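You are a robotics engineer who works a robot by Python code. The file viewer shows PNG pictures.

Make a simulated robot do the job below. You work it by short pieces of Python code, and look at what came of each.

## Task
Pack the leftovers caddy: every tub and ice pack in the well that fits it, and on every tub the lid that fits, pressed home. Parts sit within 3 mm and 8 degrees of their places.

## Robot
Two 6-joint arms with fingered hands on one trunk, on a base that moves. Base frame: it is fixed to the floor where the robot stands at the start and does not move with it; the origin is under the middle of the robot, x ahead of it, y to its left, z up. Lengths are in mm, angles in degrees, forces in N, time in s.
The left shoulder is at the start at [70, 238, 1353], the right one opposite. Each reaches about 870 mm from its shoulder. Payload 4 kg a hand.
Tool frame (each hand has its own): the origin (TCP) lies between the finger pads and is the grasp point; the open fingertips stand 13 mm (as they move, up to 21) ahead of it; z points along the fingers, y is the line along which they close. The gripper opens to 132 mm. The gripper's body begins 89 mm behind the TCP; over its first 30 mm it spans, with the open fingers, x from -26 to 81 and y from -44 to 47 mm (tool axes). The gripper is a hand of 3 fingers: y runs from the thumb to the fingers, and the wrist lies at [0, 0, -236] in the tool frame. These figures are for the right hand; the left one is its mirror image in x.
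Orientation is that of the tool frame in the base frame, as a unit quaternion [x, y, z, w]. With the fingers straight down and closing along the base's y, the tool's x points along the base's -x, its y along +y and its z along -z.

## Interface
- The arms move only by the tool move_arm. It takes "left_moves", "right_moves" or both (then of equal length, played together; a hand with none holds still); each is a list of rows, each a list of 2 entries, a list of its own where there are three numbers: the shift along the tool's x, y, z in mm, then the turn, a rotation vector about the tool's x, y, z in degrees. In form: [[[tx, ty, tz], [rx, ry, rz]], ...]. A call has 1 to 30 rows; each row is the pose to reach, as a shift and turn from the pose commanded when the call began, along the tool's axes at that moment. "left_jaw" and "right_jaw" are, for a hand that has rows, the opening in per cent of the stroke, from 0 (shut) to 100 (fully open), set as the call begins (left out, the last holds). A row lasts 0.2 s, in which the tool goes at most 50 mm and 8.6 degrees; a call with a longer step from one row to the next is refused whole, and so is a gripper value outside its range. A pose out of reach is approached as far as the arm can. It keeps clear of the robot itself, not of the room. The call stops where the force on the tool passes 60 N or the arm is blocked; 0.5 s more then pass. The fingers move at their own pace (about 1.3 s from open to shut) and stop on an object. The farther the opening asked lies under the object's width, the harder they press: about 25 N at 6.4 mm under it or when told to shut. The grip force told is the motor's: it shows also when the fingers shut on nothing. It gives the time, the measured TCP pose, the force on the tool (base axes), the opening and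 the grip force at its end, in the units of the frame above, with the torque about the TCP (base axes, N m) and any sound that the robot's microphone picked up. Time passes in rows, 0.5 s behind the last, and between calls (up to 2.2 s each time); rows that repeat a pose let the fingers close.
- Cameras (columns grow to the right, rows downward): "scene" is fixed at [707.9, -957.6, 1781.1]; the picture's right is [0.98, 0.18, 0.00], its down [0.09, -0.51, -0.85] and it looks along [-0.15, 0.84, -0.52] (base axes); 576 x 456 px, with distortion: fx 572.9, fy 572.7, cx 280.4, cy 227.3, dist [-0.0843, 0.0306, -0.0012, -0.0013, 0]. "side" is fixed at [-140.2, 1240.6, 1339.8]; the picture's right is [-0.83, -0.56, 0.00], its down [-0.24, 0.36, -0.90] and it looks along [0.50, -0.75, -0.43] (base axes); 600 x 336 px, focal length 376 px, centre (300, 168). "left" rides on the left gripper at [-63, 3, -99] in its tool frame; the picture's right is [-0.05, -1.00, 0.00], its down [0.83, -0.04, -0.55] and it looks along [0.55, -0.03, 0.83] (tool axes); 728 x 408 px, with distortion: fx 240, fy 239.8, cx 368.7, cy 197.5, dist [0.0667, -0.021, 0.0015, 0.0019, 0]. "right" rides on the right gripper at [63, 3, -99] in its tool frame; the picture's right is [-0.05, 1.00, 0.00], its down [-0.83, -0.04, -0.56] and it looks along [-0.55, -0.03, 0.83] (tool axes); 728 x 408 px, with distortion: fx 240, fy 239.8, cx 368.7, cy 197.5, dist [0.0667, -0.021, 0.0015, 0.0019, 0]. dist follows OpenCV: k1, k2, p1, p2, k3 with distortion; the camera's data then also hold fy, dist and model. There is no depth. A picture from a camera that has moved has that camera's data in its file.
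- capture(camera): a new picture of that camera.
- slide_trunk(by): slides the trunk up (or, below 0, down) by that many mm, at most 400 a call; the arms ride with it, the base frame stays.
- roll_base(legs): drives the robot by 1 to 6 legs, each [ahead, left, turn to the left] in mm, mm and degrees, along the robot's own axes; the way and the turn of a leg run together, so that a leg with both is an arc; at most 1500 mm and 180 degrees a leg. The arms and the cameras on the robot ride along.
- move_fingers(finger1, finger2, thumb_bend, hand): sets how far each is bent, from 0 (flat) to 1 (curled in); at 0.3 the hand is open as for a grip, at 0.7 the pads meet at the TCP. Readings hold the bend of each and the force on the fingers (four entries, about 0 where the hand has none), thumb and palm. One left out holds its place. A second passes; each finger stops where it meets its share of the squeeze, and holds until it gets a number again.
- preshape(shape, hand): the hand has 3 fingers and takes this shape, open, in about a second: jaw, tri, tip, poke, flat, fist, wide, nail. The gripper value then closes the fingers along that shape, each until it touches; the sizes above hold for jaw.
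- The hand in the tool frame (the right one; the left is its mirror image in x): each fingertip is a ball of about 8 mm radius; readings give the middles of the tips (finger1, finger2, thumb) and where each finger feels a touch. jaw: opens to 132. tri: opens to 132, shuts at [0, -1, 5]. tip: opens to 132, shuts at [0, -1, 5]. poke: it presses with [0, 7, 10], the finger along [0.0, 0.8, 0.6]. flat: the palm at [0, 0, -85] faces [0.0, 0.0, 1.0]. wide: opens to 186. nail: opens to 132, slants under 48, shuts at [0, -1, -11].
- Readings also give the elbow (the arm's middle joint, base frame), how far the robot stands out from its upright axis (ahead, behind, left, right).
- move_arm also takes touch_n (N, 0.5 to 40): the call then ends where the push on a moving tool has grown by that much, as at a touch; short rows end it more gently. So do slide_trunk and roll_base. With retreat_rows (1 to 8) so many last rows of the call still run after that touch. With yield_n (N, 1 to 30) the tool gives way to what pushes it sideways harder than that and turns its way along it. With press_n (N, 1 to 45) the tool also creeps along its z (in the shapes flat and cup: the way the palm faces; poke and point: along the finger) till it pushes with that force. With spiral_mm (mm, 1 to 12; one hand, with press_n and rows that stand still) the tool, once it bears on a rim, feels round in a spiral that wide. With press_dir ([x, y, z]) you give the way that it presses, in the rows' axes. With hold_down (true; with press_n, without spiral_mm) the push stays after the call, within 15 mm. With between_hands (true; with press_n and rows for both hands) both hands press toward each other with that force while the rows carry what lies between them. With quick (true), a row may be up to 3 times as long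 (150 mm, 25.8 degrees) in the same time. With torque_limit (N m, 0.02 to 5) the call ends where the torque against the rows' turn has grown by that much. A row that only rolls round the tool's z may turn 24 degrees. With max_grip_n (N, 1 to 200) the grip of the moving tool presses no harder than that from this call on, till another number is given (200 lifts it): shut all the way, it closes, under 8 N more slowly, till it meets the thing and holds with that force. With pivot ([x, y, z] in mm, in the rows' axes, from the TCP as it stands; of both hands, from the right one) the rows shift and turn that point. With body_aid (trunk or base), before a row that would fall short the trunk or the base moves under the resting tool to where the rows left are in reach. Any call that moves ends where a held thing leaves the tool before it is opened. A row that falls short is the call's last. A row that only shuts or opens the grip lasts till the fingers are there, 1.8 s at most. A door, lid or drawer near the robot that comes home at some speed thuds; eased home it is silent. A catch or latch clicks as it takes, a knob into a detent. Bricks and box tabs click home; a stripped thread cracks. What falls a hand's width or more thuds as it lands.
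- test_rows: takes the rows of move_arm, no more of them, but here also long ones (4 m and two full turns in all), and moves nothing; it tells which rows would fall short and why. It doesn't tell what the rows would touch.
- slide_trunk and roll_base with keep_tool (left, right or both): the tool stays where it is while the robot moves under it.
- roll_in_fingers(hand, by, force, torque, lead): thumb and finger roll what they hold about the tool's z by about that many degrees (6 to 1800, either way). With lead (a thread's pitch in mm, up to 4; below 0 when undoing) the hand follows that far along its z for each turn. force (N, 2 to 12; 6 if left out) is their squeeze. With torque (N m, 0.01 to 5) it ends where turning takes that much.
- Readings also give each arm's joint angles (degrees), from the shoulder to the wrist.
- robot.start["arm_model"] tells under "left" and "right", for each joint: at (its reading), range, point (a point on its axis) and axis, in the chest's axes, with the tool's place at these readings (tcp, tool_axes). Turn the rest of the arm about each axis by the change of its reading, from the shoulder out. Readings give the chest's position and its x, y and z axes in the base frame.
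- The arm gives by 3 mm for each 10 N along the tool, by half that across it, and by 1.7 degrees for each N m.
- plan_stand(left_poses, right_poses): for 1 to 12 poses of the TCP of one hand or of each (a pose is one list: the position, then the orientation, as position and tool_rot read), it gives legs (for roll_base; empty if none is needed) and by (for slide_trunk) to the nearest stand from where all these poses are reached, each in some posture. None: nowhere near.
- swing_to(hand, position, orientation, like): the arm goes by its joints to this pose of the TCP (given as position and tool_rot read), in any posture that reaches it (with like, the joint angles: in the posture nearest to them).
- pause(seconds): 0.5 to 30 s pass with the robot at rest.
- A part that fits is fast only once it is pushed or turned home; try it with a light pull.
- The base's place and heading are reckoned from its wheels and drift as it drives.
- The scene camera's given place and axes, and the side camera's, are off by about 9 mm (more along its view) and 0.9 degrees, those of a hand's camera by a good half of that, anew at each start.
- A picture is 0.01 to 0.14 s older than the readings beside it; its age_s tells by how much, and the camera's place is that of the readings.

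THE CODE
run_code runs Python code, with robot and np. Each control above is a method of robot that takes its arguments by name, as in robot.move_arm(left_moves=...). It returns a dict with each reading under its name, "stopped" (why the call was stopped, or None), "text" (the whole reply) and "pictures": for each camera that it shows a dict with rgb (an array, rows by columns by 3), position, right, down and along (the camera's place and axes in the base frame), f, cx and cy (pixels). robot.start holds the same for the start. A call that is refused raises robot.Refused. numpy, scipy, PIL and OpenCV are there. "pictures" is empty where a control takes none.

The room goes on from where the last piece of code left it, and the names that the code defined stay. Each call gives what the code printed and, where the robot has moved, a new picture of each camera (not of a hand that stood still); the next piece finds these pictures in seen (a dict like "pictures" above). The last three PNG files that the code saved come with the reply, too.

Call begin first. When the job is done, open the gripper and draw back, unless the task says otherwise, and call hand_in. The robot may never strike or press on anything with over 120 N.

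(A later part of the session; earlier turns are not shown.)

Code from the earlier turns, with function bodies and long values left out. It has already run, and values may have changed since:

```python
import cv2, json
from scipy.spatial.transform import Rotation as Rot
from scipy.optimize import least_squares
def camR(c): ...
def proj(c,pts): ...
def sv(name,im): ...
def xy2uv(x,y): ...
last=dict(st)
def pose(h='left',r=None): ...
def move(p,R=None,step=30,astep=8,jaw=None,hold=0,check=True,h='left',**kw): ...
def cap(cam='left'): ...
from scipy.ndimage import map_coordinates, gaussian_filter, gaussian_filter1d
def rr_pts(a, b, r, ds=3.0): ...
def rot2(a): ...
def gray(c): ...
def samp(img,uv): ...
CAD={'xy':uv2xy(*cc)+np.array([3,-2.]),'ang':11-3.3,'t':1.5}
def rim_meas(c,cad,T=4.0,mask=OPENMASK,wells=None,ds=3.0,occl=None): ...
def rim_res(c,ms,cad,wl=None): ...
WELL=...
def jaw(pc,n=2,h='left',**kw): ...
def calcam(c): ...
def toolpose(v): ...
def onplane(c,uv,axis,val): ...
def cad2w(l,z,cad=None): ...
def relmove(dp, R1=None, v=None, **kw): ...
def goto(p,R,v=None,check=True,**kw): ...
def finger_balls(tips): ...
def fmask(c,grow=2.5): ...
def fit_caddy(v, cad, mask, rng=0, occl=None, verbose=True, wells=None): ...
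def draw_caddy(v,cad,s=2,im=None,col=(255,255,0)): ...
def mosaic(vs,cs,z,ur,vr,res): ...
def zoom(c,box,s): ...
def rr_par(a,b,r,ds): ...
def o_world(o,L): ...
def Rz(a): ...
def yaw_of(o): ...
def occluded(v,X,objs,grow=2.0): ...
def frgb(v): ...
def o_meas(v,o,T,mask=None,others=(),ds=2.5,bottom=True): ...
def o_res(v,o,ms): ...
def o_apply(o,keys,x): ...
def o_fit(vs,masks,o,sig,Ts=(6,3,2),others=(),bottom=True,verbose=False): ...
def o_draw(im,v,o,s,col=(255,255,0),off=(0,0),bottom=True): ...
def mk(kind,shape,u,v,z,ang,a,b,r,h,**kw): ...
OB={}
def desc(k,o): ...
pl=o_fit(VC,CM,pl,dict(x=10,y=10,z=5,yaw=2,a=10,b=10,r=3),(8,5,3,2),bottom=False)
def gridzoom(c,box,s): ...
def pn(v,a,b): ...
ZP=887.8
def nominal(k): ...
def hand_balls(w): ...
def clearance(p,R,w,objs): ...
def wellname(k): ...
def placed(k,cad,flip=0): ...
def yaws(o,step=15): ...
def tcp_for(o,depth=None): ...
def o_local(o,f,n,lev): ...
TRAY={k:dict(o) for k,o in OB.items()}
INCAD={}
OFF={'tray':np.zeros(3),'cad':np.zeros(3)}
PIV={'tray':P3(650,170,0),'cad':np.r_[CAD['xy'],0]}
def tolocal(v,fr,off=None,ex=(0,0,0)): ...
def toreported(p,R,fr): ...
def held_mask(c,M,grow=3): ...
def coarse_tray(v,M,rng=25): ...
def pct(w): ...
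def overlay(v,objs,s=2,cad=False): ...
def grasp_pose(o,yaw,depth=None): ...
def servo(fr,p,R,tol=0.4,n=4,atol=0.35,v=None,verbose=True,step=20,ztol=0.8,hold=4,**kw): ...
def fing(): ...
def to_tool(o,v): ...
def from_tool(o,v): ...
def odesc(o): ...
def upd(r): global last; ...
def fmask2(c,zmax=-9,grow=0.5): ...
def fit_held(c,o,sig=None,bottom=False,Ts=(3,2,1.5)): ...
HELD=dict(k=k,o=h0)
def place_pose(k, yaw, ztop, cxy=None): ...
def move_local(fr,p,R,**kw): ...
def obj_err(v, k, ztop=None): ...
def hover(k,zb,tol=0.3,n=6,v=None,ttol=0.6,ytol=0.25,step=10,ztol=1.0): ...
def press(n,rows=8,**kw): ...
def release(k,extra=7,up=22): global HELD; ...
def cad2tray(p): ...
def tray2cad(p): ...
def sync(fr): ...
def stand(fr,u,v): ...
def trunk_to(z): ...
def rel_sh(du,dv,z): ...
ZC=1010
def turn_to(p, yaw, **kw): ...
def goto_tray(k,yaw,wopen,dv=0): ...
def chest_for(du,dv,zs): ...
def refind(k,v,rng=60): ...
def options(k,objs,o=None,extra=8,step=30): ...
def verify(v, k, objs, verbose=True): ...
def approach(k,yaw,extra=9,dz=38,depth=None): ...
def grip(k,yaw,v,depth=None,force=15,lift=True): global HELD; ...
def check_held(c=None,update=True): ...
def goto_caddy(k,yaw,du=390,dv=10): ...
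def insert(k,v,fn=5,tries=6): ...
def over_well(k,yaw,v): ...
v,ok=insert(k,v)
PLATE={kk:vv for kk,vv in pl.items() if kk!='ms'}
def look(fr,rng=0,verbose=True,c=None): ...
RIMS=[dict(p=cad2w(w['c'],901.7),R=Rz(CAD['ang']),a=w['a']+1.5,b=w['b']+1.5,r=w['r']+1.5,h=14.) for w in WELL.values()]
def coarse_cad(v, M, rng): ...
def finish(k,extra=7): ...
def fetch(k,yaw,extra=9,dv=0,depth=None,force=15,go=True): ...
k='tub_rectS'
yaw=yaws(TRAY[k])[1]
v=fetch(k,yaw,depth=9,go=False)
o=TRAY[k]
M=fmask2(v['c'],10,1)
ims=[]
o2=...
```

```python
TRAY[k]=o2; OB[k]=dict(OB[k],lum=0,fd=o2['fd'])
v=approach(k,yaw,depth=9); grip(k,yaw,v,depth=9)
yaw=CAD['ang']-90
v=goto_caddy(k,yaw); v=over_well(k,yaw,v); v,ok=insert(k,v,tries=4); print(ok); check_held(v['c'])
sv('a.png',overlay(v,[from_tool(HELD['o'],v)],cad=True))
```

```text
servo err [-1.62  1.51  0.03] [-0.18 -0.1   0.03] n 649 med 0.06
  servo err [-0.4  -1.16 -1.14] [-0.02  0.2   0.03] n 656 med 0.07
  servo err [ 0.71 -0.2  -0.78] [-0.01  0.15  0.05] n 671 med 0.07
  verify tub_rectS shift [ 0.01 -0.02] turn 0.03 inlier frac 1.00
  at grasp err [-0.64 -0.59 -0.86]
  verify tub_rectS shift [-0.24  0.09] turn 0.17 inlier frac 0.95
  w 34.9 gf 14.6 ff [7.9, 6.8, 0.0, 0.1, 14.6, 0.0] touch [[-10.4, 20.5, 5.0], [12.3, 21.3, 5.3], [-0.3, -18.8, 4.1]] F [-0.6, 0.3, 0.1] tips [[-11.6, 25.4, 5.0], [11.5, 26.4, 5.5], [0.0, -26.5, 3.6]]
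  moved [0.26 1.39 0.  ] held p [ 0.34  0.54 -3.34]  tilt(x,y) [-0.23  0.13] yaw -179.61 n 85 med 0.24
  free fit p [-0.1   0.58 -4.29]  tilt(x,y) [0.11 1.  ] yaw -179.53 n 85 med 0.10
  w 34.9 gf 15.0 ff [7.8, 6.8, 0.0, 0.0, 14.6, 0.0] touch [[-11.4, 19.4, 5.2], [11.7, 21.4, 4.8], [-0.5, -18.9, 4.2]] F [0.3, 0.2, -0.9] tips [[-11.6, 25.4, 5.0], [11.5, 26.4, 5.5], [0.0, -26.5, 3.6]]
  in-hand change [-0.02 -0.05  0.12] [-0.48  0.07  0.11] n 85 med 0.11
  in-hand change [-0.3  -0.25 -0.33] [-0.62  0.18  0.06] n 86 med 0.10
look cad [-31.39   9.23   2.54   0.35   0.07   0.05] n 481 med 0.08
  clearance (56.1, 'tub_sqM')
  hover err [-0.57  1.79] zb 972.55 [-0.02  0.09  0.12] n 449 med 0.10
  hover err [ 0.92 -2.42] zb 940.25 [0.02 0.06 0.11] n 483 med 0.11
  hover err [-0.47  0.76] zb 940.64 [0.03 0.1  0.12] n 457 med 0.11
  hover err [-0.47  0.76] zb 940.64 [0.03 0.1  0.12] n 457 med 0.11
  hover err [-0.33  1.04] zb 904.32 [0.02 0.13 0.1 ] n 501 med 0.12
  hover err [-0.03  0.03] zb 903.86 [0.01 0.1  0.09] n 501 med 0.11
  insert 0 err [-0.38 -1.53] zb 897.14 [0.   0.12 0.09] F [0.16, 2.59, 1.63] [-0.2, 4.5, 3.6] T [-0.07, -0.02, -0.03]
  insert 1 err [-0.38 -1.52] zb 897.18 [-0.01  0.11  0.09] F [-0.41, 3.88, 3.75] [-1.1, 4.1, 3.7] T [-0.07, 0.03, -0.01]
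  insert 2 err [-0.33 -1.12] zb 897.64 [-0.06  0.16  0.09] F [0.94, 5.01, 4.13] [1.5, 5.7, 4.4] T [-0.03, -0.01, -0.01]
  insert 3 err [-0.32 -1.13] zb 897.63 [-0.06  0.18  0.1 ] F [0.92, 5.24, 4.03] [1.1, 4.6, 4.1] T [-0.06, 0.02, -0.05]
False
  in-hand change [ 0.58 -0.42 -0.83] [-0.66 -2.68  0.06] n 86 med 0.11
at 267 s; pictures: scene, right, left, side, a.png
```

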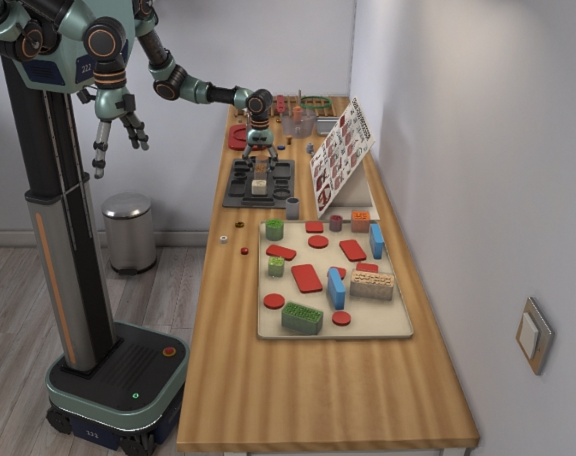

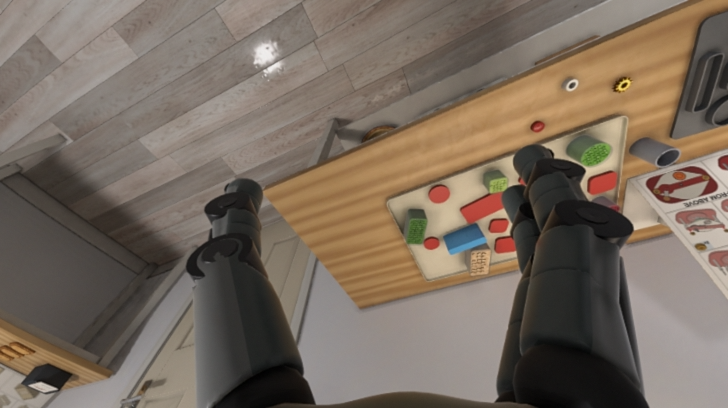

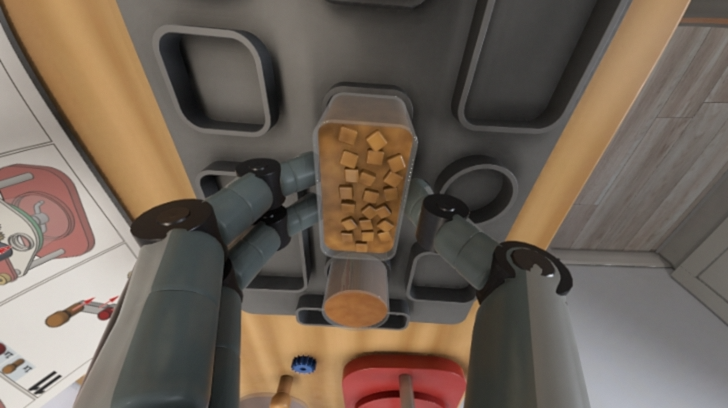

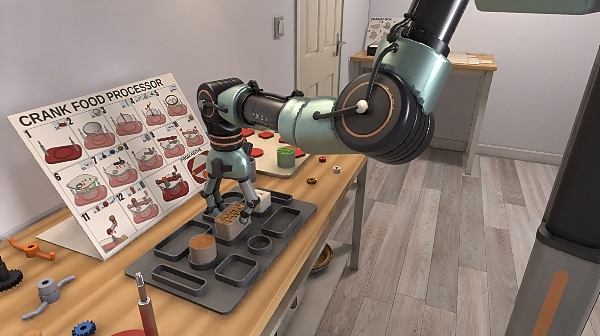

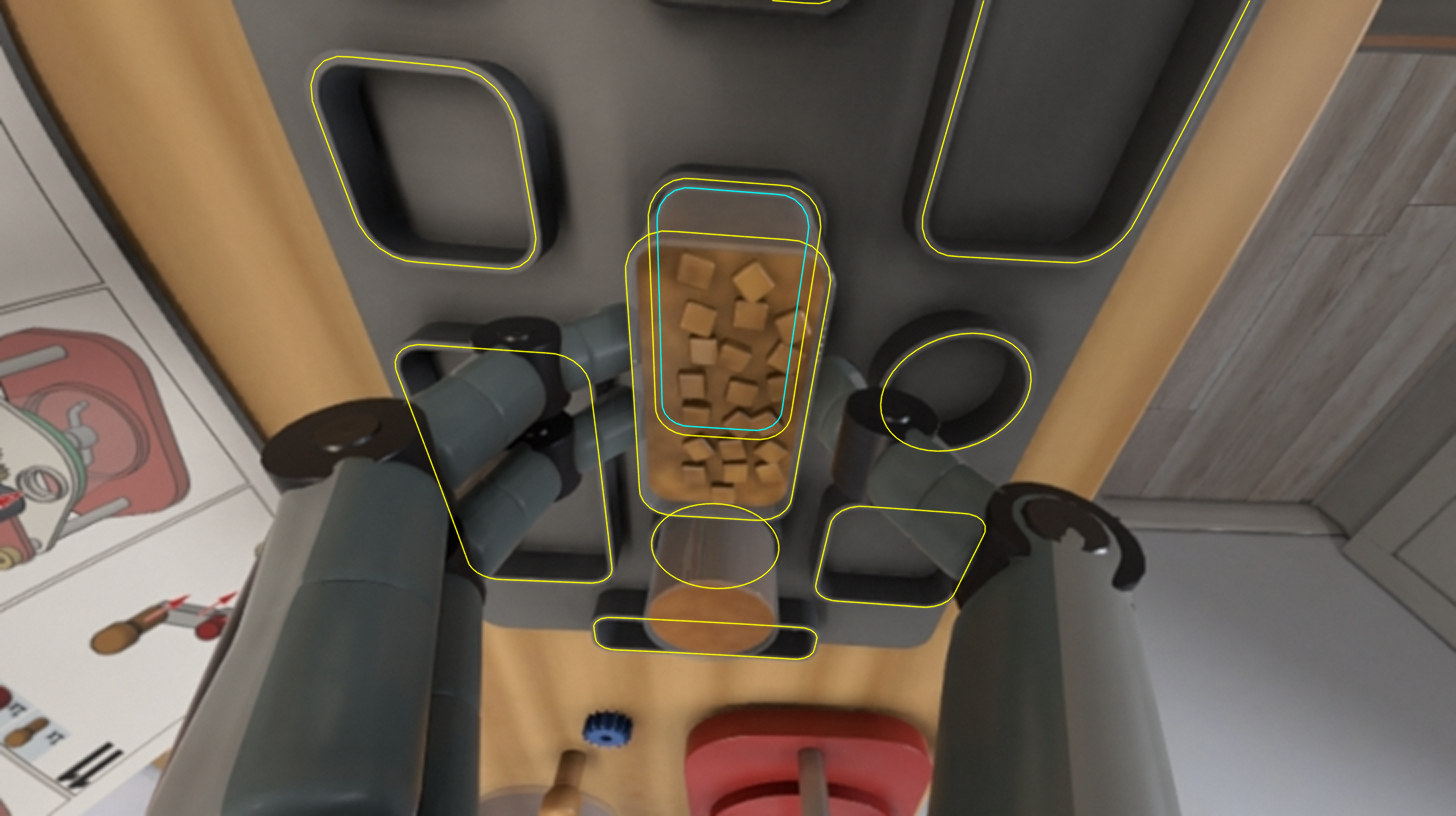

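```python
def nudge(d,fn=5,n=8,turn=(0,0,0)):
    p0,R0=pose()
    rows=[[(R0.T@np.r_[d,0]*min(1,(j+1)/3)).tolist(),(R0.T@np.array(turn,float)*min(1,(j+1)/3)).tolist()] for j in range(n)]
    r=upd(robot.move_arm(left_moves=rows,press_n=fn))
    v=look('cad',verbose=False); e,z2,a,bot=obj_err(v,k)
    print('  nudge',np.array(d),'err',e,'zb %.2f'%z2,a,'F',r.get('left_mean force'),r['left_wrist_force'],'T',r['left_ft_torque'])
    return v,r
v,r=nudge([0.1,1.8]); check_held(v['c'])
```

```text
nudge [0.1 1.8] err [-0.28 -1.87] zb 896.59 [0.05 0.15 0.08] F [0.19, 2.79, 3.26] [1.1, 3.7, 3.7] T [-0.09, 0.02, 0.02]
  in-hand change [-0.33 -0.44 -0.91] [-0.63 -2.68 -0.  ] n 75 med 0.11
at 268 s; pictures: scene, side
```

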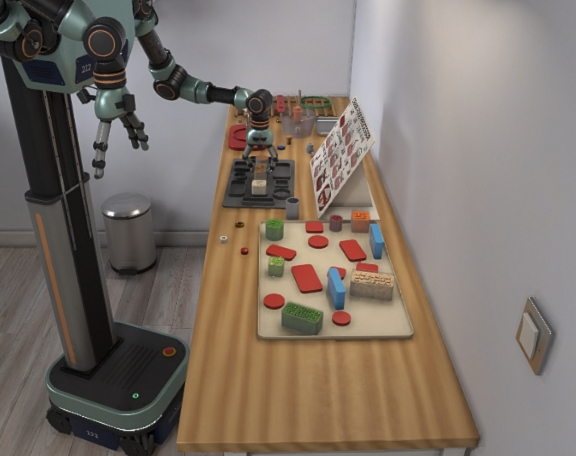

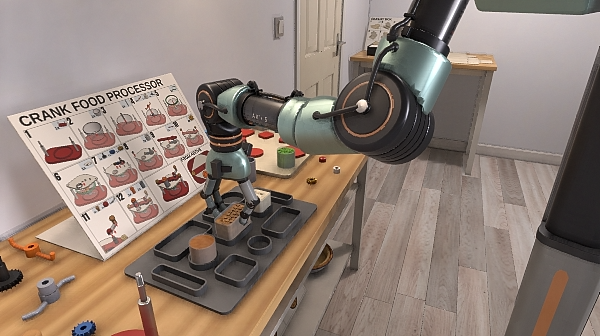

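```python
hh=fit_held(v['c'],HELD['o'],dict(x=3,y=3,z=3,yaw=3,rx=5,ry=5),Ts=(4,3,2,1.5)); print(odesc(hh))
v,r=nudge([0,0.3],turn=(2.7,0.3,0),n=10); 
hh=fit_held(v['c'],hh,dict(x=3,y=3,z=3,yaw=3,rx=5,ry=5),Ts=(4,3,2,1.5)); print(odesc(hh)); print(odesc(from_tool(hh,v)), cad2w(WELL['rectS']['c'],ZP+40))
```

```text
p [ 0.69  0.13 -5.11]  tilt(x,y) [4.06 0.37] yaw -179.48 n 85 med 0.10
  nudge [0.  0.3] err [ 0.14 -3.38] zb 886.58 [-2.81 -0.48  0.04] F [0.42, -0.14, 1.39] [-1.1, -0.3, 4.6] T [-0.07, 0.0, 0.02]
p [ 0.23 -0.16 -5.16]  tilt(x,y) [2.98 0.02] yaw -179.38 n 86 med 0.09
p [328.2  774.16 928.35]  tilt(x,y) [-0.11  0.35] yaw -82.05 n 86 med 0.09 [328.67 773.04 927.8 ]
at 271 s; pictures: scene, left, side
```

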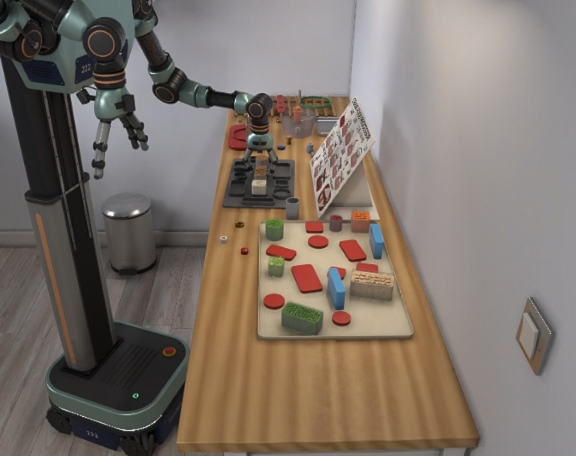

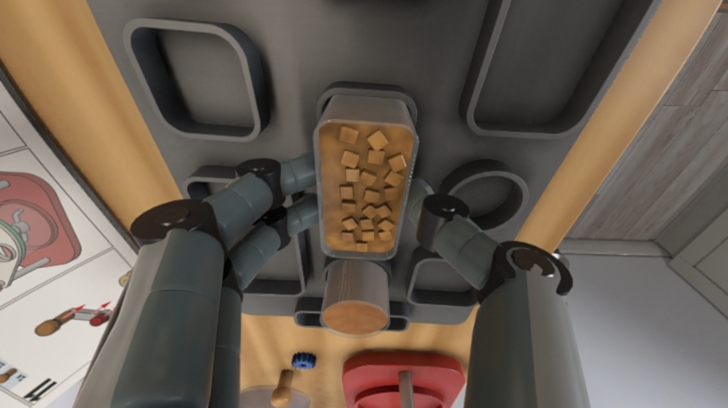

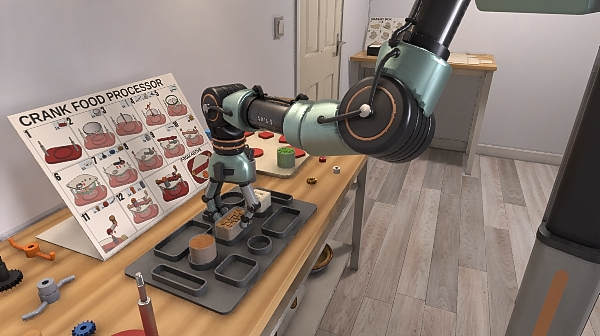

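```python
HELD['o']=hh
v=finish(k)
for kk in INCAD: INCAD[kk]['use']=False
BV=[]
for yw,l in ((CAD['ang']-90,(0,0)),(CAD['ang'],(0,0)),(CAD['ang']-180,(0,0)),(CAD['ang']-268,(0,0))):
    pr,_=toreported(cad2w(l,962),np.eye(3),'cad'); turn_to(pr,yw-OFF['cad'][2],hold=2)
    v=look('cad'); BV.append(v)
    for kk,o in INCAD.items():
        o=placed(kk,CAD); o2=o_fit([v],[fmask2(v['c'],10,1)],o,dict(x=2,y=2,z=2,yaw=1),(3,2,1.5),[oo for k2,oo in INCAD.items() if k2!=kk],bottom=False)
        if o2: print('   ',kk,Rz(-CAD['ang'])@(o2['p']-o['p']),'%.2f'%(yaw_of(o2)-yaw_of(o)),o2['n'],'%.2f'%o2['med'])
```

```text
look cad [-31.21   9.22   2.57  -0.66  -0.08  -0.01] n 550 med 0.10
  placed tub_rectS off [-0.77  0.41  0.39] turn -0.24 n 86 med 0.10
look cad [-30.19  10.18   2.56   0.34   0.     0.03] n 498 med 0.10
    tub_rndM [-0.47 -0.4   1.38] 0.00 58 0.15
    tub_rectS [-0.77  0.59  0.39] -0.21 86 0.10
look cad [-31.59   9.4    2.53   1.32   0.07   0.03] n 569 med 0.10
    tub_rndM [-0.62 -0.63  1.55] 0.00 35 0.11
    tub_sqM [-0.7   0.15  0.18] -0.05 65 0.08
    tub_rectS [-1.54  0.32 -0.48] -0.07 62 0.13
look cad [-31.7    8.35   2.52   0.39  -0.05  -0.06] n 474 med 0.09
    tub_rndM [-0.43 -0.21  1.19] 0.00 60 0.14
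    tub_sqM [-0.26  0.24  0.22] -0.25 40 0.07
    tub_rectS [-0.29  0.4   0.26] -0.23 66 0.12
look cad [-31.45  10.02   2.62  -0.37   0.04  -0.09] n 437 med 0.08
    tub_sqM [-0.7   0.76  0.81] -0.25 67 0.07
    tub_rectS [-0.77  0.34  0.65] -0.31 84 0.08
at 290 s; pictures: scene, left, side
```

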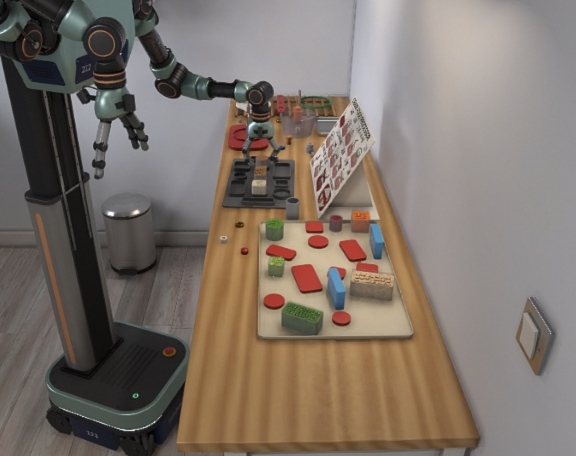

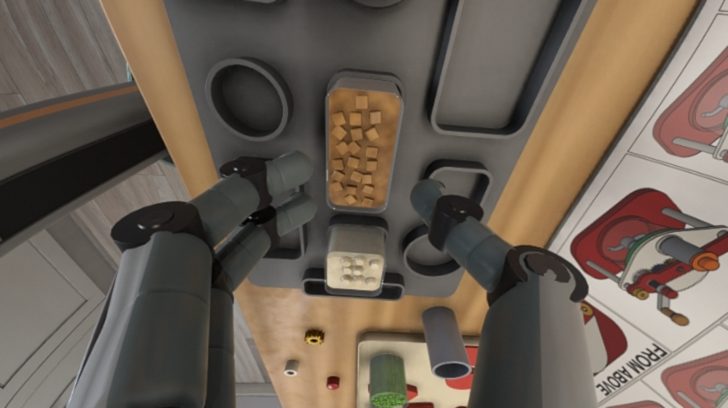

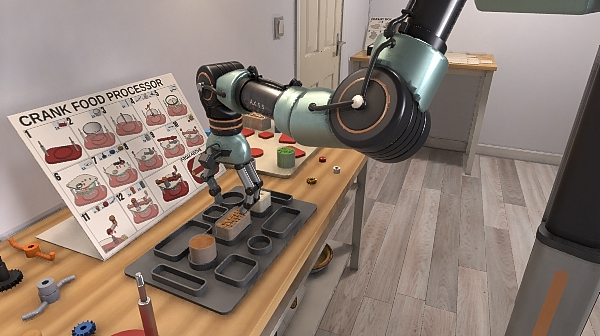

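```python
for kk in list(INCAD):
    o=placed(kk,CAD); o2=o_fit(BV,[fmask2(v['c'],10,1) for v in BV],o,dict(x=2,y=2,z=2,yaw=1,fd=1),(3,2,1.5),[oo for k2,oo in INCAD.items() if k2!=kk],bottom=False); o2.pop('ms')
    print(kk,Rz(-CAD['ang'])@(o2['p']-o['p']),'fd %.2f'%o2['fd']); o2['use']=True; INCAD[kk]=o2
def grip(k,yaw,v,depth=None,force=18,lift=True):
    global HELD
    o,ok=verify(v,k,TRAY,False); TRAY[k]=o; pg,Rg,wg=grasp_pose(o,yaw,depth)
    r=relmove(pg-toolpose(v)[0],None,v,step=5,touch_n=4,hold=3)
    if r['stopped']: fing(); raise Exception('touched on the way down')
    v=look('tray',verbose=False)
    o,ok=verify(v,k,TRAY)
    if not ok:
        sv('a.png',overlay(v,TRAY.values())); raise Exception('part not where expected')
    pg,Rg,wg=grasp_pose(o,yaw,depth); e=pg-toolpose(v)[0]; print('  at grasp err',e)
    if np.abs(e[:2]).max()>0.8 or abs(e[2])>1.2: relmove(e*.8,None,v,hold=4)
    jaw(pct(wg-12),5,max_grip_n=force); fing()
    TRAY.pop(k); HELD=dict(k=k,o=to_tool(o,v),w=wg)
    v=look('tray',verbose=False)
    h0=fit_held(v['c'],to_tool(o,v),dict(x=3,y=3,z=2,yaw=3,rx=.1,ry=.1),bottom=o['kind']!='tub',Ts=(4,2,1.5))
    HELD['o']=h0; print('  moved',from_tool(h0,v)['p']-o['p'],'held',odesc(h0))
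    HELD['base']=fit_held(v['c'],h0,FREE); HELD['h0']=h0; print('  free fit',odesc(HELD['base']))
    if lift:
        relmove([0,0,10],None,v,step=4); relmove([0,0,ZC-pose()[0][2]],step=25,hold=1); fing(); check_held()
FREE=dict(x=2,y=2,z=2,yaw=2,rx=3,ry=3)
def check_held(c=None,update=True):
    c=c or cap(); b=HELD['base']; h=fit_held(c,HELD.get('lastfit',b),FREE)
    dp=h['p']-b['p']; dR=h['R']@b['R'].T; dr=Rot.from_matrix(dR).as_rotvec(degrees=True)
    big=np.abs(dr).max()>1.2 or np.abs(dp).max()>0.7
    print('  in-hand change',dp,dr,'n',h['n'],'med %.2f'%h['med'],'UPDATED' if big else '')
    HELD['lastfit']=h; h0=HELD['h0']
    HELD['o']=dict(h0,p=h0['p']+dp,R=dR@h0['R']) if big else h0
    return dp,dr,h
def insert(k,v,fn=5,tries=5):
    F=np.zeros(3)
    for i in range(tries):
        e,z,a,bot=obj_err(v,k); p0,R0=toolpose(v); d=np.zeros(3); tr=np.zeros(3)
        if i>0:
            if np.abs(a[:2]).max()>1.2: tr[:2]=a[:2]
            if np.linalg.norm(F[:2])>1.5: d[:2]=F[:2]*0.2
            elif z>899.3: d[:2]=e
        rows=[[(R0.T@d*min(1,(j+1)/3)).tolist(),(R0.T@tr*min(1,(j+1)/3)).tolist()] for j in range(10 if z>890 else 5)]
        r=upd(robot.move_arm(left_moves=rows,press_n=fn)); F=np.array(r['left_mean force'])
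        v=look('cad',verbose=False); check_held(v['c']); e,z2,a,bot=obj_err(v,k)
        print('  insert',i,'d',d[:2],'err',e,'zb %.2f'%z2,a,'F',F,r['left_wrist_force'],'T',r['left_ft_torque'])
        if r['stopped']: raise Exception('stopped')
        if z2<888.9 and abs(z2-z)<0.9: return v,True
    return v,False
def put(k,rel,extra=6):
    yaw=CAD['ang']+rel
    v=goto_caddy(k,yaw); v=over_well(k,yaw,v); v,ok=insert(k,v); print('seated',ok)
    if ok: v=finish(k,extra); sv('a.png',overlay(v,INCAD.values(),cad=True))
    else: sv('a.png',overlay(v,[from_tool(HELD['o'],v)],cad=True))
    return v,ok
def caddy_options(k,depth=None,extra=6,step=15):
    o=placed(k,CAD); out=[]
    for y in yaws(o,step):
        p,R,w=grasp_pose(o,y,depth); out.append((round(y-CAD['ang']),)+clearance(p,R,w+extra,{kk:oo for kk,oo in INCAD.items() if wellname(kk)!=wellname(k)}))
    return out
k='tub_sqS'; print(options(k,TRAY),caddy_options(k,9))
yaw=yaws(TRAY[k])[2]; print(yaw)
v=fetch(k,yaw,depth=9,force=18); v,ok=put(k,-90)
```

```text
tub_rndM [-0.59 -0.54  1.49] fd 1.95
tub_sqM [-0.54  0.46  0.43] fd 3.54
tub_rectS [-0.75  0.42  1.5 ] fd 4.45
[(np.float64(-268.9), 15.9, 'lid_rectL'), (np.float64(-178.9), 31.2, 'lid_rectS'), (np.float64(-88.9), 14.7, 'lid_rectL'), (np.float64(1.1), 27.1, 'lid_rectL')] [(-270, 5.8, 'tub_rectS'), (-180, 27.6, 'tub_sqM'), (-90, 9.3, 'tub_rectS'), (0, 33.0, 'tub_rectS')]
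-88.93432562272346
clear (15.5, 'lid_rectL')
look tray [-12.35  27.54   2.77   1.24  -0.07   0.17] n 847 med 0.07
  servo err [ -1.78   0.99 -39.94] [-0.03 -0.3  -0.25] n 857 med 0.08
  servo err [-1.36 -0.22  1.46] [0.38 0.24 0.24] n 747 med 0.09
  servo err [ 0.99 -0.04 -1.  ] [-0.19  0.15  0.25] n 757 med 0.09
  verify tub_sqS shift [-0.15 -0.29] turn -0.12 inlier frac 0.96
  verify tub_sqS shift [0.   0.14] turn -0.04 inlier frac 0.93
  at grasp err [-0.18  0.29  0.11]
  w 35.8 gf 18.2 ff [8.2, 8.4, 0.0, 0.1, 16.8, 0.0] touch [[-12.0, 19.0, 4.7], [10.7, 19.6, 5.4], [0.0, -21.2, 4.0]] F [0.2, -0.1, -0.1] tips [[-11.1, 24.0, 4.5], [11.8, 23.5, 4.9], [0.2, -26.6, 4.8]]
  moved [-1.02  0.1   0.29] held p [ 0.21 -1.14 -4.56]  tilt(x,y) [0.21 0.03] yaw 90.67 n 55 med 0.13
  free fit p [ 0.09 -1.07 -4.79]  tilt(x,y) [0.76 0.56] yaw 90.56 n 56 med 0.09
  w 35.7 gf 18.6 ff [8.1, 8.6, 0.0, 0.0, 16.7, 0.0] touch [[-11.0, 19.4, 4.8], [10.8, 19.3, 4.8], [0.6, -21.0, 4.4]] F [0.5, 0.8, -0.3] tips [[-11.1, 24.0, 4.5], [11.8, 23.5, 4.9], [0.2, -26.6, 4.8]]
  in-hand change [-0.04  0.07 -0.07] [ 0.35 -0.17 -0.11] n 56 med 0.09 
  in-hand change [-0.   -0.   -0.14] [ 0.22 -0.09 -0.08] n 56 med 0.07 
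look cad [-40.11  12.45   3.31   0.75   0.06   0.03] n 633 med 0.07
  clearance (10.3, 'tub_rectS')
  hover err [0.5  0.78] zb 973.35 [-0.13  0.1   0.17] n 602 med 0.08
  hover err [-0.62  0.27] zb 941.36 [-0.13  0.08  0.15] n 573 med 0.08
  hover err [-0.62  0.27] zb 941.36 [-0.13  0.08  0.15] n 573 med 0.08
  hover err [-0.07 -0.35] zb 904.66 [-0.11  0.1   0.15] n 514 med 0.09
  hover err [-0.12  0.12] zb 904.60 [-0.11  0.1   0.15] n 508 med 0.09
  in-hand change [ 0.08 -0.95  0.12] [-0.4   0.63 -0.02] n 56 med 0.10 UPDATED
  insert 0 d [0. 0.] err [ 0.21 -0.17] zb 888.27 [-0.81  0.41  0.14] F [ 0.22  0.39 -0.25] [0.7, 1.0, 1.6] T [0.02, 0.02, -0.03]
  in-hand change [ 0.17 -0.98 -0.11] [-0.28  0.12 -0.02] n 55 med 0.09 UPDATED
  insert 1 d [0. 0.] err [ 0.18 -0.04] zb 888.07 [-0.29  0.36  0.17] F [0.28 1.6  3.36] [0.5, 1.6, 4.0] T [-0.01, 0.04, -0.02]
seated True
look cad [-41.92  13.76   3.25  -0.56   0.02   0.01] n 673 med 0.08
  placed tub_sqS off [-0.21 -0.93  1.16] turn -0.10 n 54 med 0.15
at 330 s; pictures: scene, right, left, side, a.png
```

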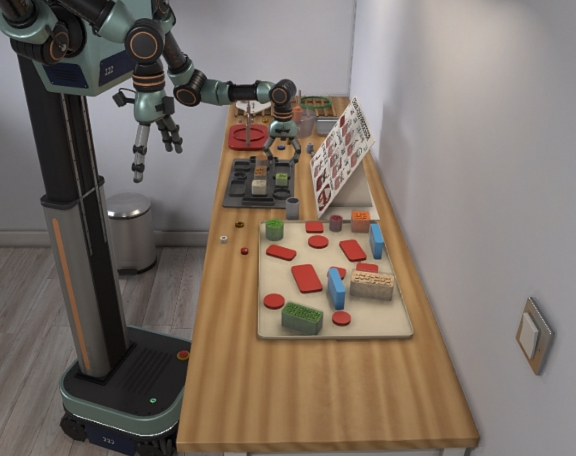

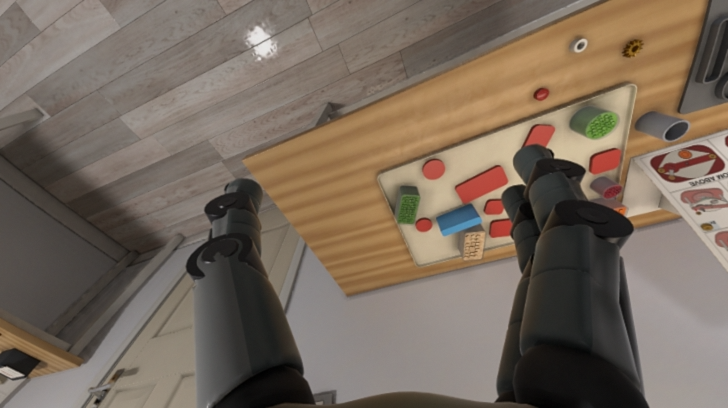

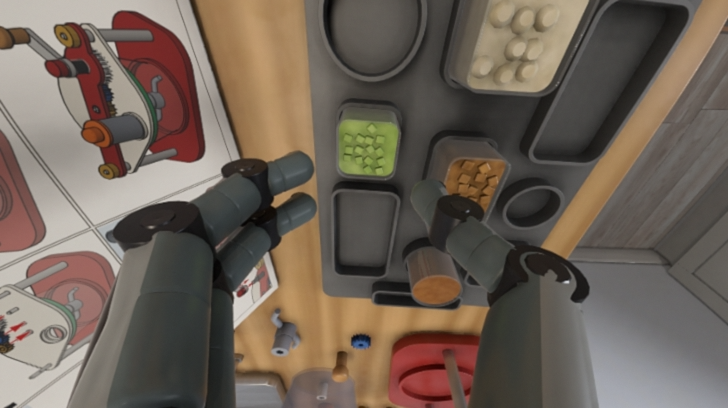

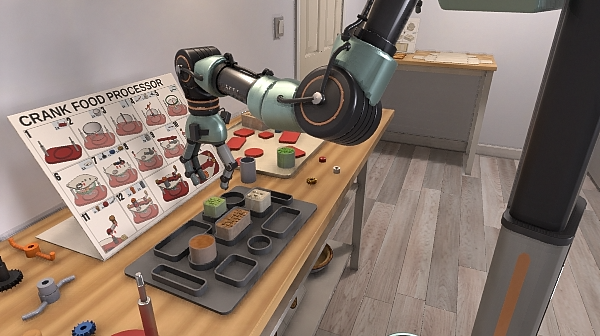

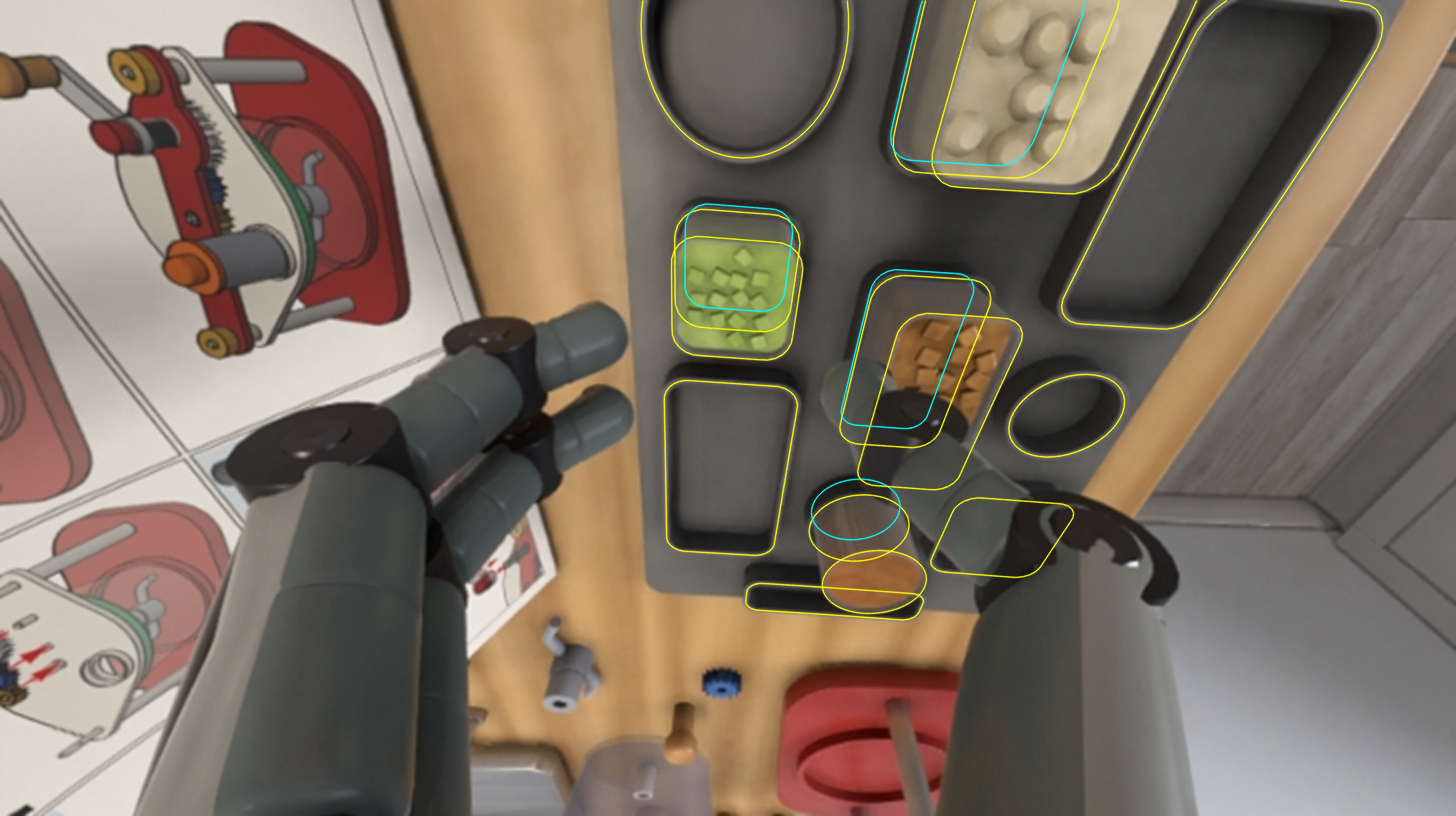

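```python
def goto_tray(k,yaw,wopen,dv=0,side=0):
    o=TRAY[k]; u,v=xy2uv(*o['p'][:2]); us=float(np.clip(u-420,150,232)); du=u-us
    p,R=pose()
    if p[2]<ZC-3: move(np.r_[p[:2],ZC])
    turn_to(rel_sh(min(du,420),dv,ZC),yaw,jaw=pct(wopen))
    sync('cad'); stand('tray',us,v-dv-side)
    v_=look('tray',rng=22)
    if v_['nfit']<60 or v_['med']>0.25:
        sv('a.png',overlay(v_,TRAY.values())); raise Exception('poor tray fit')
    return du
def fetch(k,yaw,extra=9,dv=0,depth=None,force=15,go=True,side=0):
    pg,Rg,wg=grasp_pose(TRAY[k],yaw,depth); print('clear',clearance(pg,Rg,wg+extra,{kk:oo for kk,oo in TRAY.items() if kk!=k}))
    du=goto_tray(k,yaw-OFF['cad'][2],wg+extra,dv,side)
    pr,_=toreported(pg,Rg,'tray'); d=rot2(-last['robot x, y, heading'][2]-20)@(pr[:2]-rel_sh(0,0,0)[:2]); print('  du,dv',d)
    if d[0]>480:
        mg,cz=chest_for(d[0],d[1],(pg[2]-5,ZC)); print('  trunk',cz,mg)
        if cz<1480:
            dd=last['chest position'][2]-cz
            move(rel_sh(490,dv,ZC+dd*0.5)); trunk_to(cz+dd*0.5); move(rel_sh(min(d[0],530),dv,ZC+dd*0.5)); trunk_to(cz)
    move_local('tray',np.r_[pg[:2],ZC-12],Rg,hold=2)
    v=approach(k,yaw,depth=depth)
    if go: grip(k,yaw,v,depth,force)
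    return v
k='tub_sqL'; print(options(k,TRAY),caddy_options(k,9))
yaw=yaws(TRAY[k])[2]; print(yaw)
v=fetch(k,yaw,depth=9,go=False,side=25,extra=8); sv('a.png',overlay(v,TRAY.values()))
```

```text
[(np.float64(-262.8), 2.9, 'tub_rndS'), (np.float64(-172.8), 10.8, 'ice_far'), (np.float64(-82.8), 3.3, 'tub_rndS'), (np.float64(7.2), 21.0, 'ice_far')] [(-270, -1.6, 'tub_rndM'), (-180, 36.8, 'tub_rectS'), (-90, -0.5, 'tub_rndM'), (0, 39.5, 'tub_rndM')]
-82.82800211066115
clear (3.5, 'tub_rndS')
look tray [-10.26  25.41   3.07   1.38   0.01  -0.  ] n 374 med 0.10
  du,dv [551.65  26.99]
  trunk 1456 13.456
  servo err [  0.84   0.23 -32.47] [-0.23  0.14 -0.07] n 285 med 0.09
  servo err [0.78 0.07 0.93] [-0.23  0.06 -0.04] n 276 med 0.11
  servo err [-0.03  0.19 -0.23] [-0.26  0.14 -0.03] n 281 med 0.11
  verify tub_sqL shift [ 0.2  -0.21] turn 0.14 inlier frac 1.00
at 343 s; pictures: scene, right, left, side, a.png
```

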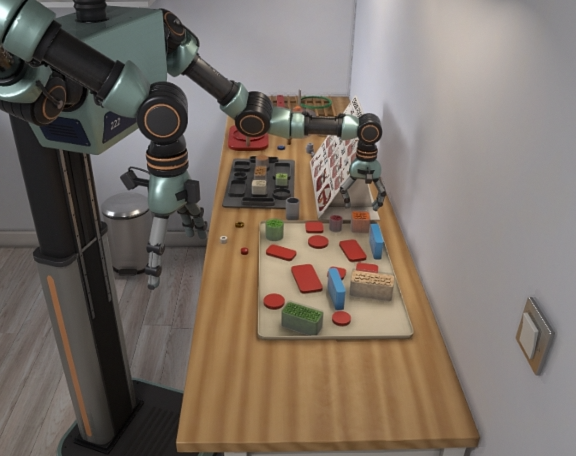

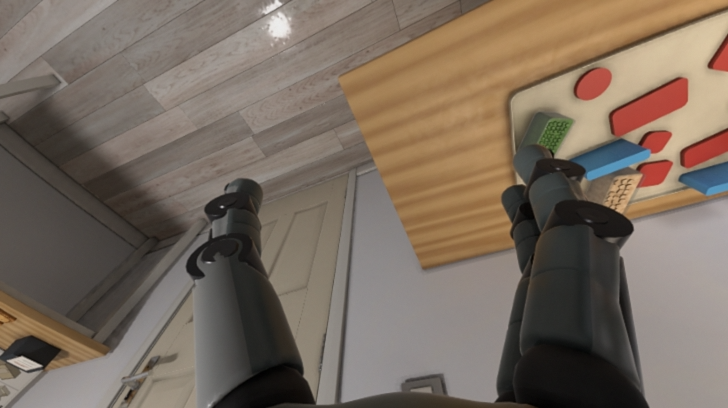

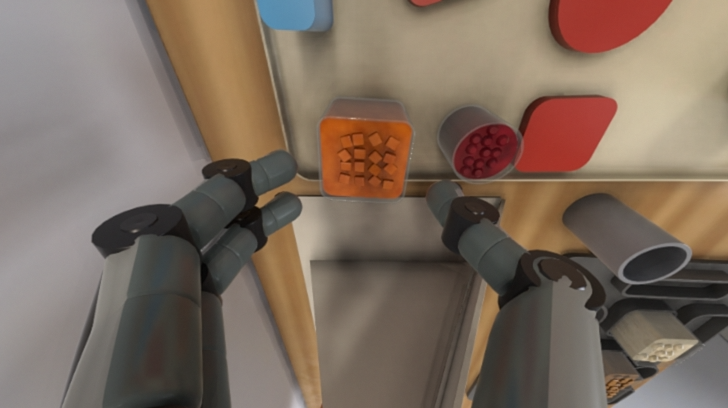

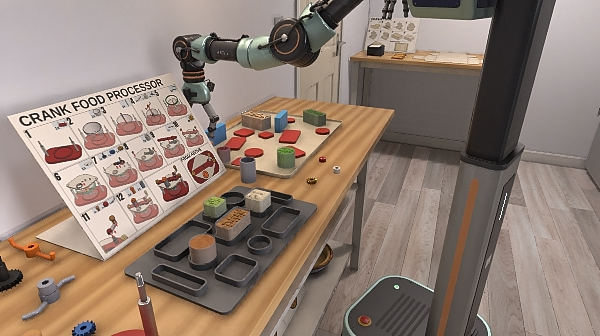

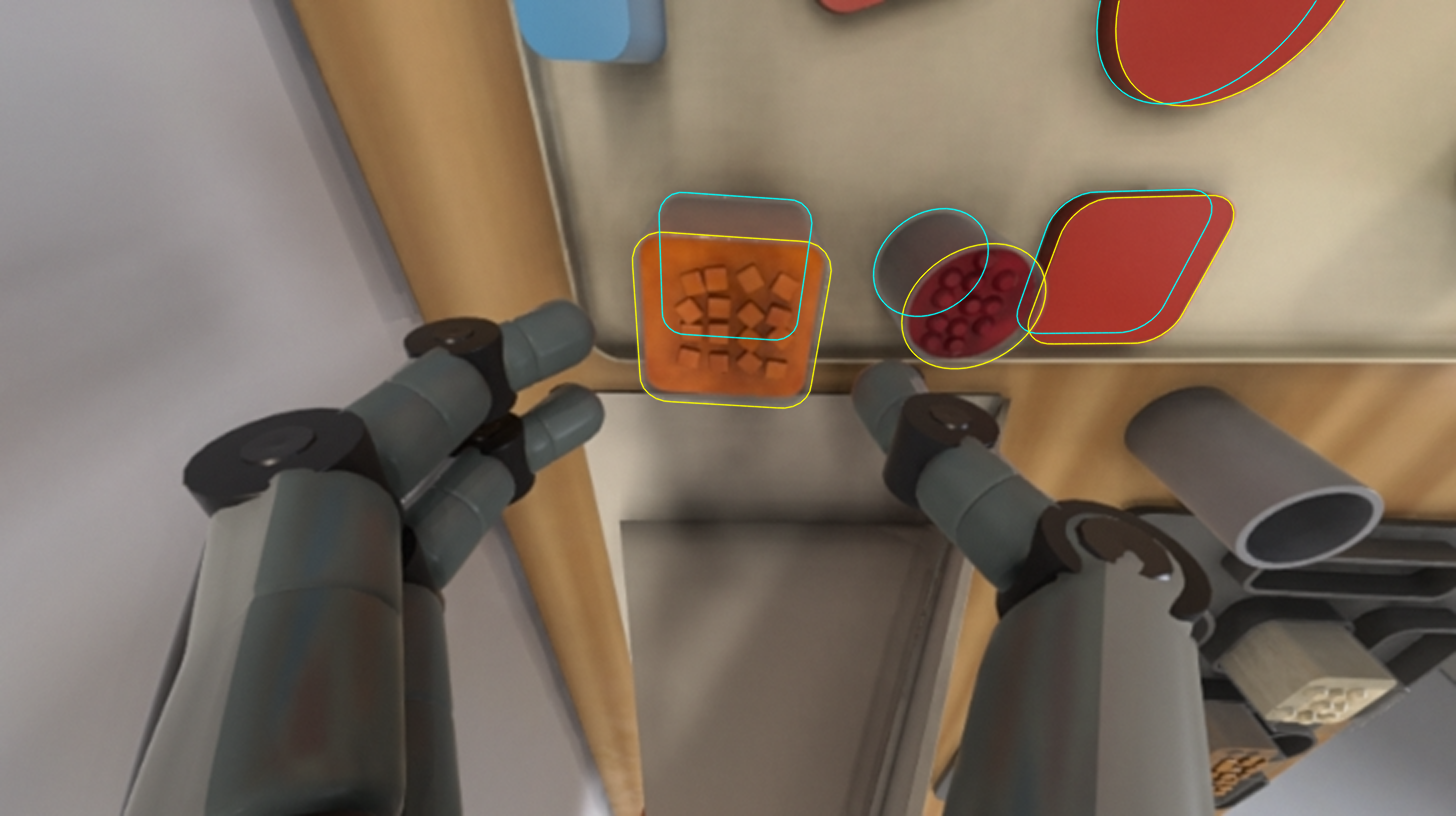

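```python
def goto_caddy(k,yaw,du=390,dv=10):
    if last['chest position'][2]<1475: trunk_to(1486)
    d=rot2(-last['robot x, y, heading'][2]-20)@(pose()[0][:2]-rel_sh(0,0,0)[:2])
    if d[0]>430: move(rel_sh(du,d[1]-25,ZC))
    turn_to(rel_sh(du,dv,ZC),yaw-OFF['tray'][2])
    sync('tray'); u,v=xy2uv(*cad2w(WELL[wellname(k)]['c'],0)[:2]); stand('cad',u-du,v-dv)
    c=cap(); check_held(c); v=look('cad',rng=18,c=c)
    if v['nfit']<120 or v['med']>0.25:
        sv('a.png',overlay(v,INCAD.values(),cad=True)); raise Exception('poor caddy fit')
    return v
grip(k,yaw,v,9,15); v,ok=put(k,-180)
```

```text
verify tub_sqL shift [0.12 0.03] turn -0.13 inlier frac 0.96
  at grasp err [-0.48  1.32  0.27]
  w 49.3 gf 14.6 ff [6.8, 6.7, 0.1, 0.0, 13.6, 0.1] touch [[-12.8, 27.5, 5.4], [11.3, 27.5, 4.9], [-0.7, -27.7, 3.4]] F [0.1, -0.4, 0.2] tips [[-11.2, 33.6, 4.8], [12.3, 32.8, 4.8], [0.1, -33.7, 3.6]]
  moved [ 0.15 -0.08  0.07] held p [ 0.01 -0.02 -4.61]  tilt(x,y) [0.14 0.03] yaw 90.10 n 80 med 0.07
  free fit p [ 0.    0.02 -4.63]  tilt(x,y) [0.19 0.22] yaw 90.06 n 80 med 0.05
  w 49.3 gf 14.7 ff [6.7, 6.9, 0.0, 0.0, 13.5, 0.0] touch [[-12.1, 27.1, 5.5], [11.4, 27.7, 4.4], [0.4, -27.3, 3.7]] F [-0.6, -0.3, -1.2] tips [[-11.2, 33.6, 4.8], [12.3, 32.8, 4.8], [0.1, -33.7, 3.6]]
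  in-hand change [-0.05  0.01  0.  ] [ 0.1   0.22 -0.05] n 80 med 0.07 
  in-hand change [-0.2   0.03 -0.12] [-0.04  0.24 -0.  ] n 80 med 0.08 
look cad [-45.42  12.78   3.94   0.49   0.07   0.  ] n 466 med 0.07
  clearance (36.7, 'tub_rectS')
  hover err [-1.15  0.5 ] zb 963.67 [-0.04 -0.04 -0.18] n 428 med 0.07
  hover err [-0.36  1.23] zb 940.38 [-0.04 -0.15 -0.16] n 440 med 0.09
  hover err [ 0.05 -0.31] zb 939.95 [-0.06 -0.01 -0.18] n 425 med 0.08
  hover err [ 0.05 -0.31] zb 939.95 [-0.06 -0.01 -0.18] n 425 med 0.08
  hover err [ 0.85 -0.6 ] zb 905.56 [-0.03 -0.04 -0.17] n 412 med 0.08
  hover err [-0.19 -0.92] zb 904.22 [-0.05 -0.06 -0.17] n 405 med 0.07
  hover err [ 0.79 -0.27] zb 903.90 [-0.04 -0.01 -0.18] n 405 med 0.08
  hover err [-0.04  0.87] zb 904.51 [-0.06 -0.04 -0.18] n 409 med 0.08
  hover err [ 0.16 -0.27] zb 904.08 [-0.05 -0.07 -0.17] n 408 med 0.08
  hover err [ 0.1  -0.22] zb 904.13 [-0.04 -0.07 -0.17] n 405 med 0.07
  in-hand change [-0.04 -0.65 -0.18] [-0.39 -0.17 -0.03] n 80 med 0.09 
  insert 0 d [0. 0.] err [-0.23  0.61] zb 888.42 [-0.09  0.02 -0.16] F [ 0.26  0.07 -0.43] [1.0, 0.2, 3.7] T [0.02, 0.03, -0.02]
  in-hand change [-0.09 -0.74 -0.39] [-0.44 -0.2   0.04] n 80 med 0.09 UPDATED
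  insert 1 d [0. 0.] err [-0.22  0.27] zb 888.62 [ 0.4  -0.1  -0.12] F [-0.11  0.02  3.72] [-0.3, 0.0, 3.0] T [0.03, -0.01, 0.0]
seated True
look cad [-44.64  12.33   3.89   0.61   0.06   0.  ] n 557 med 0.08
  placed tub_sqL off [-0.12  0.39  1.1 ] turn 0.22 n 80 med 0.08
at 383 s; pictures: scene, right, left, side, a.png
```

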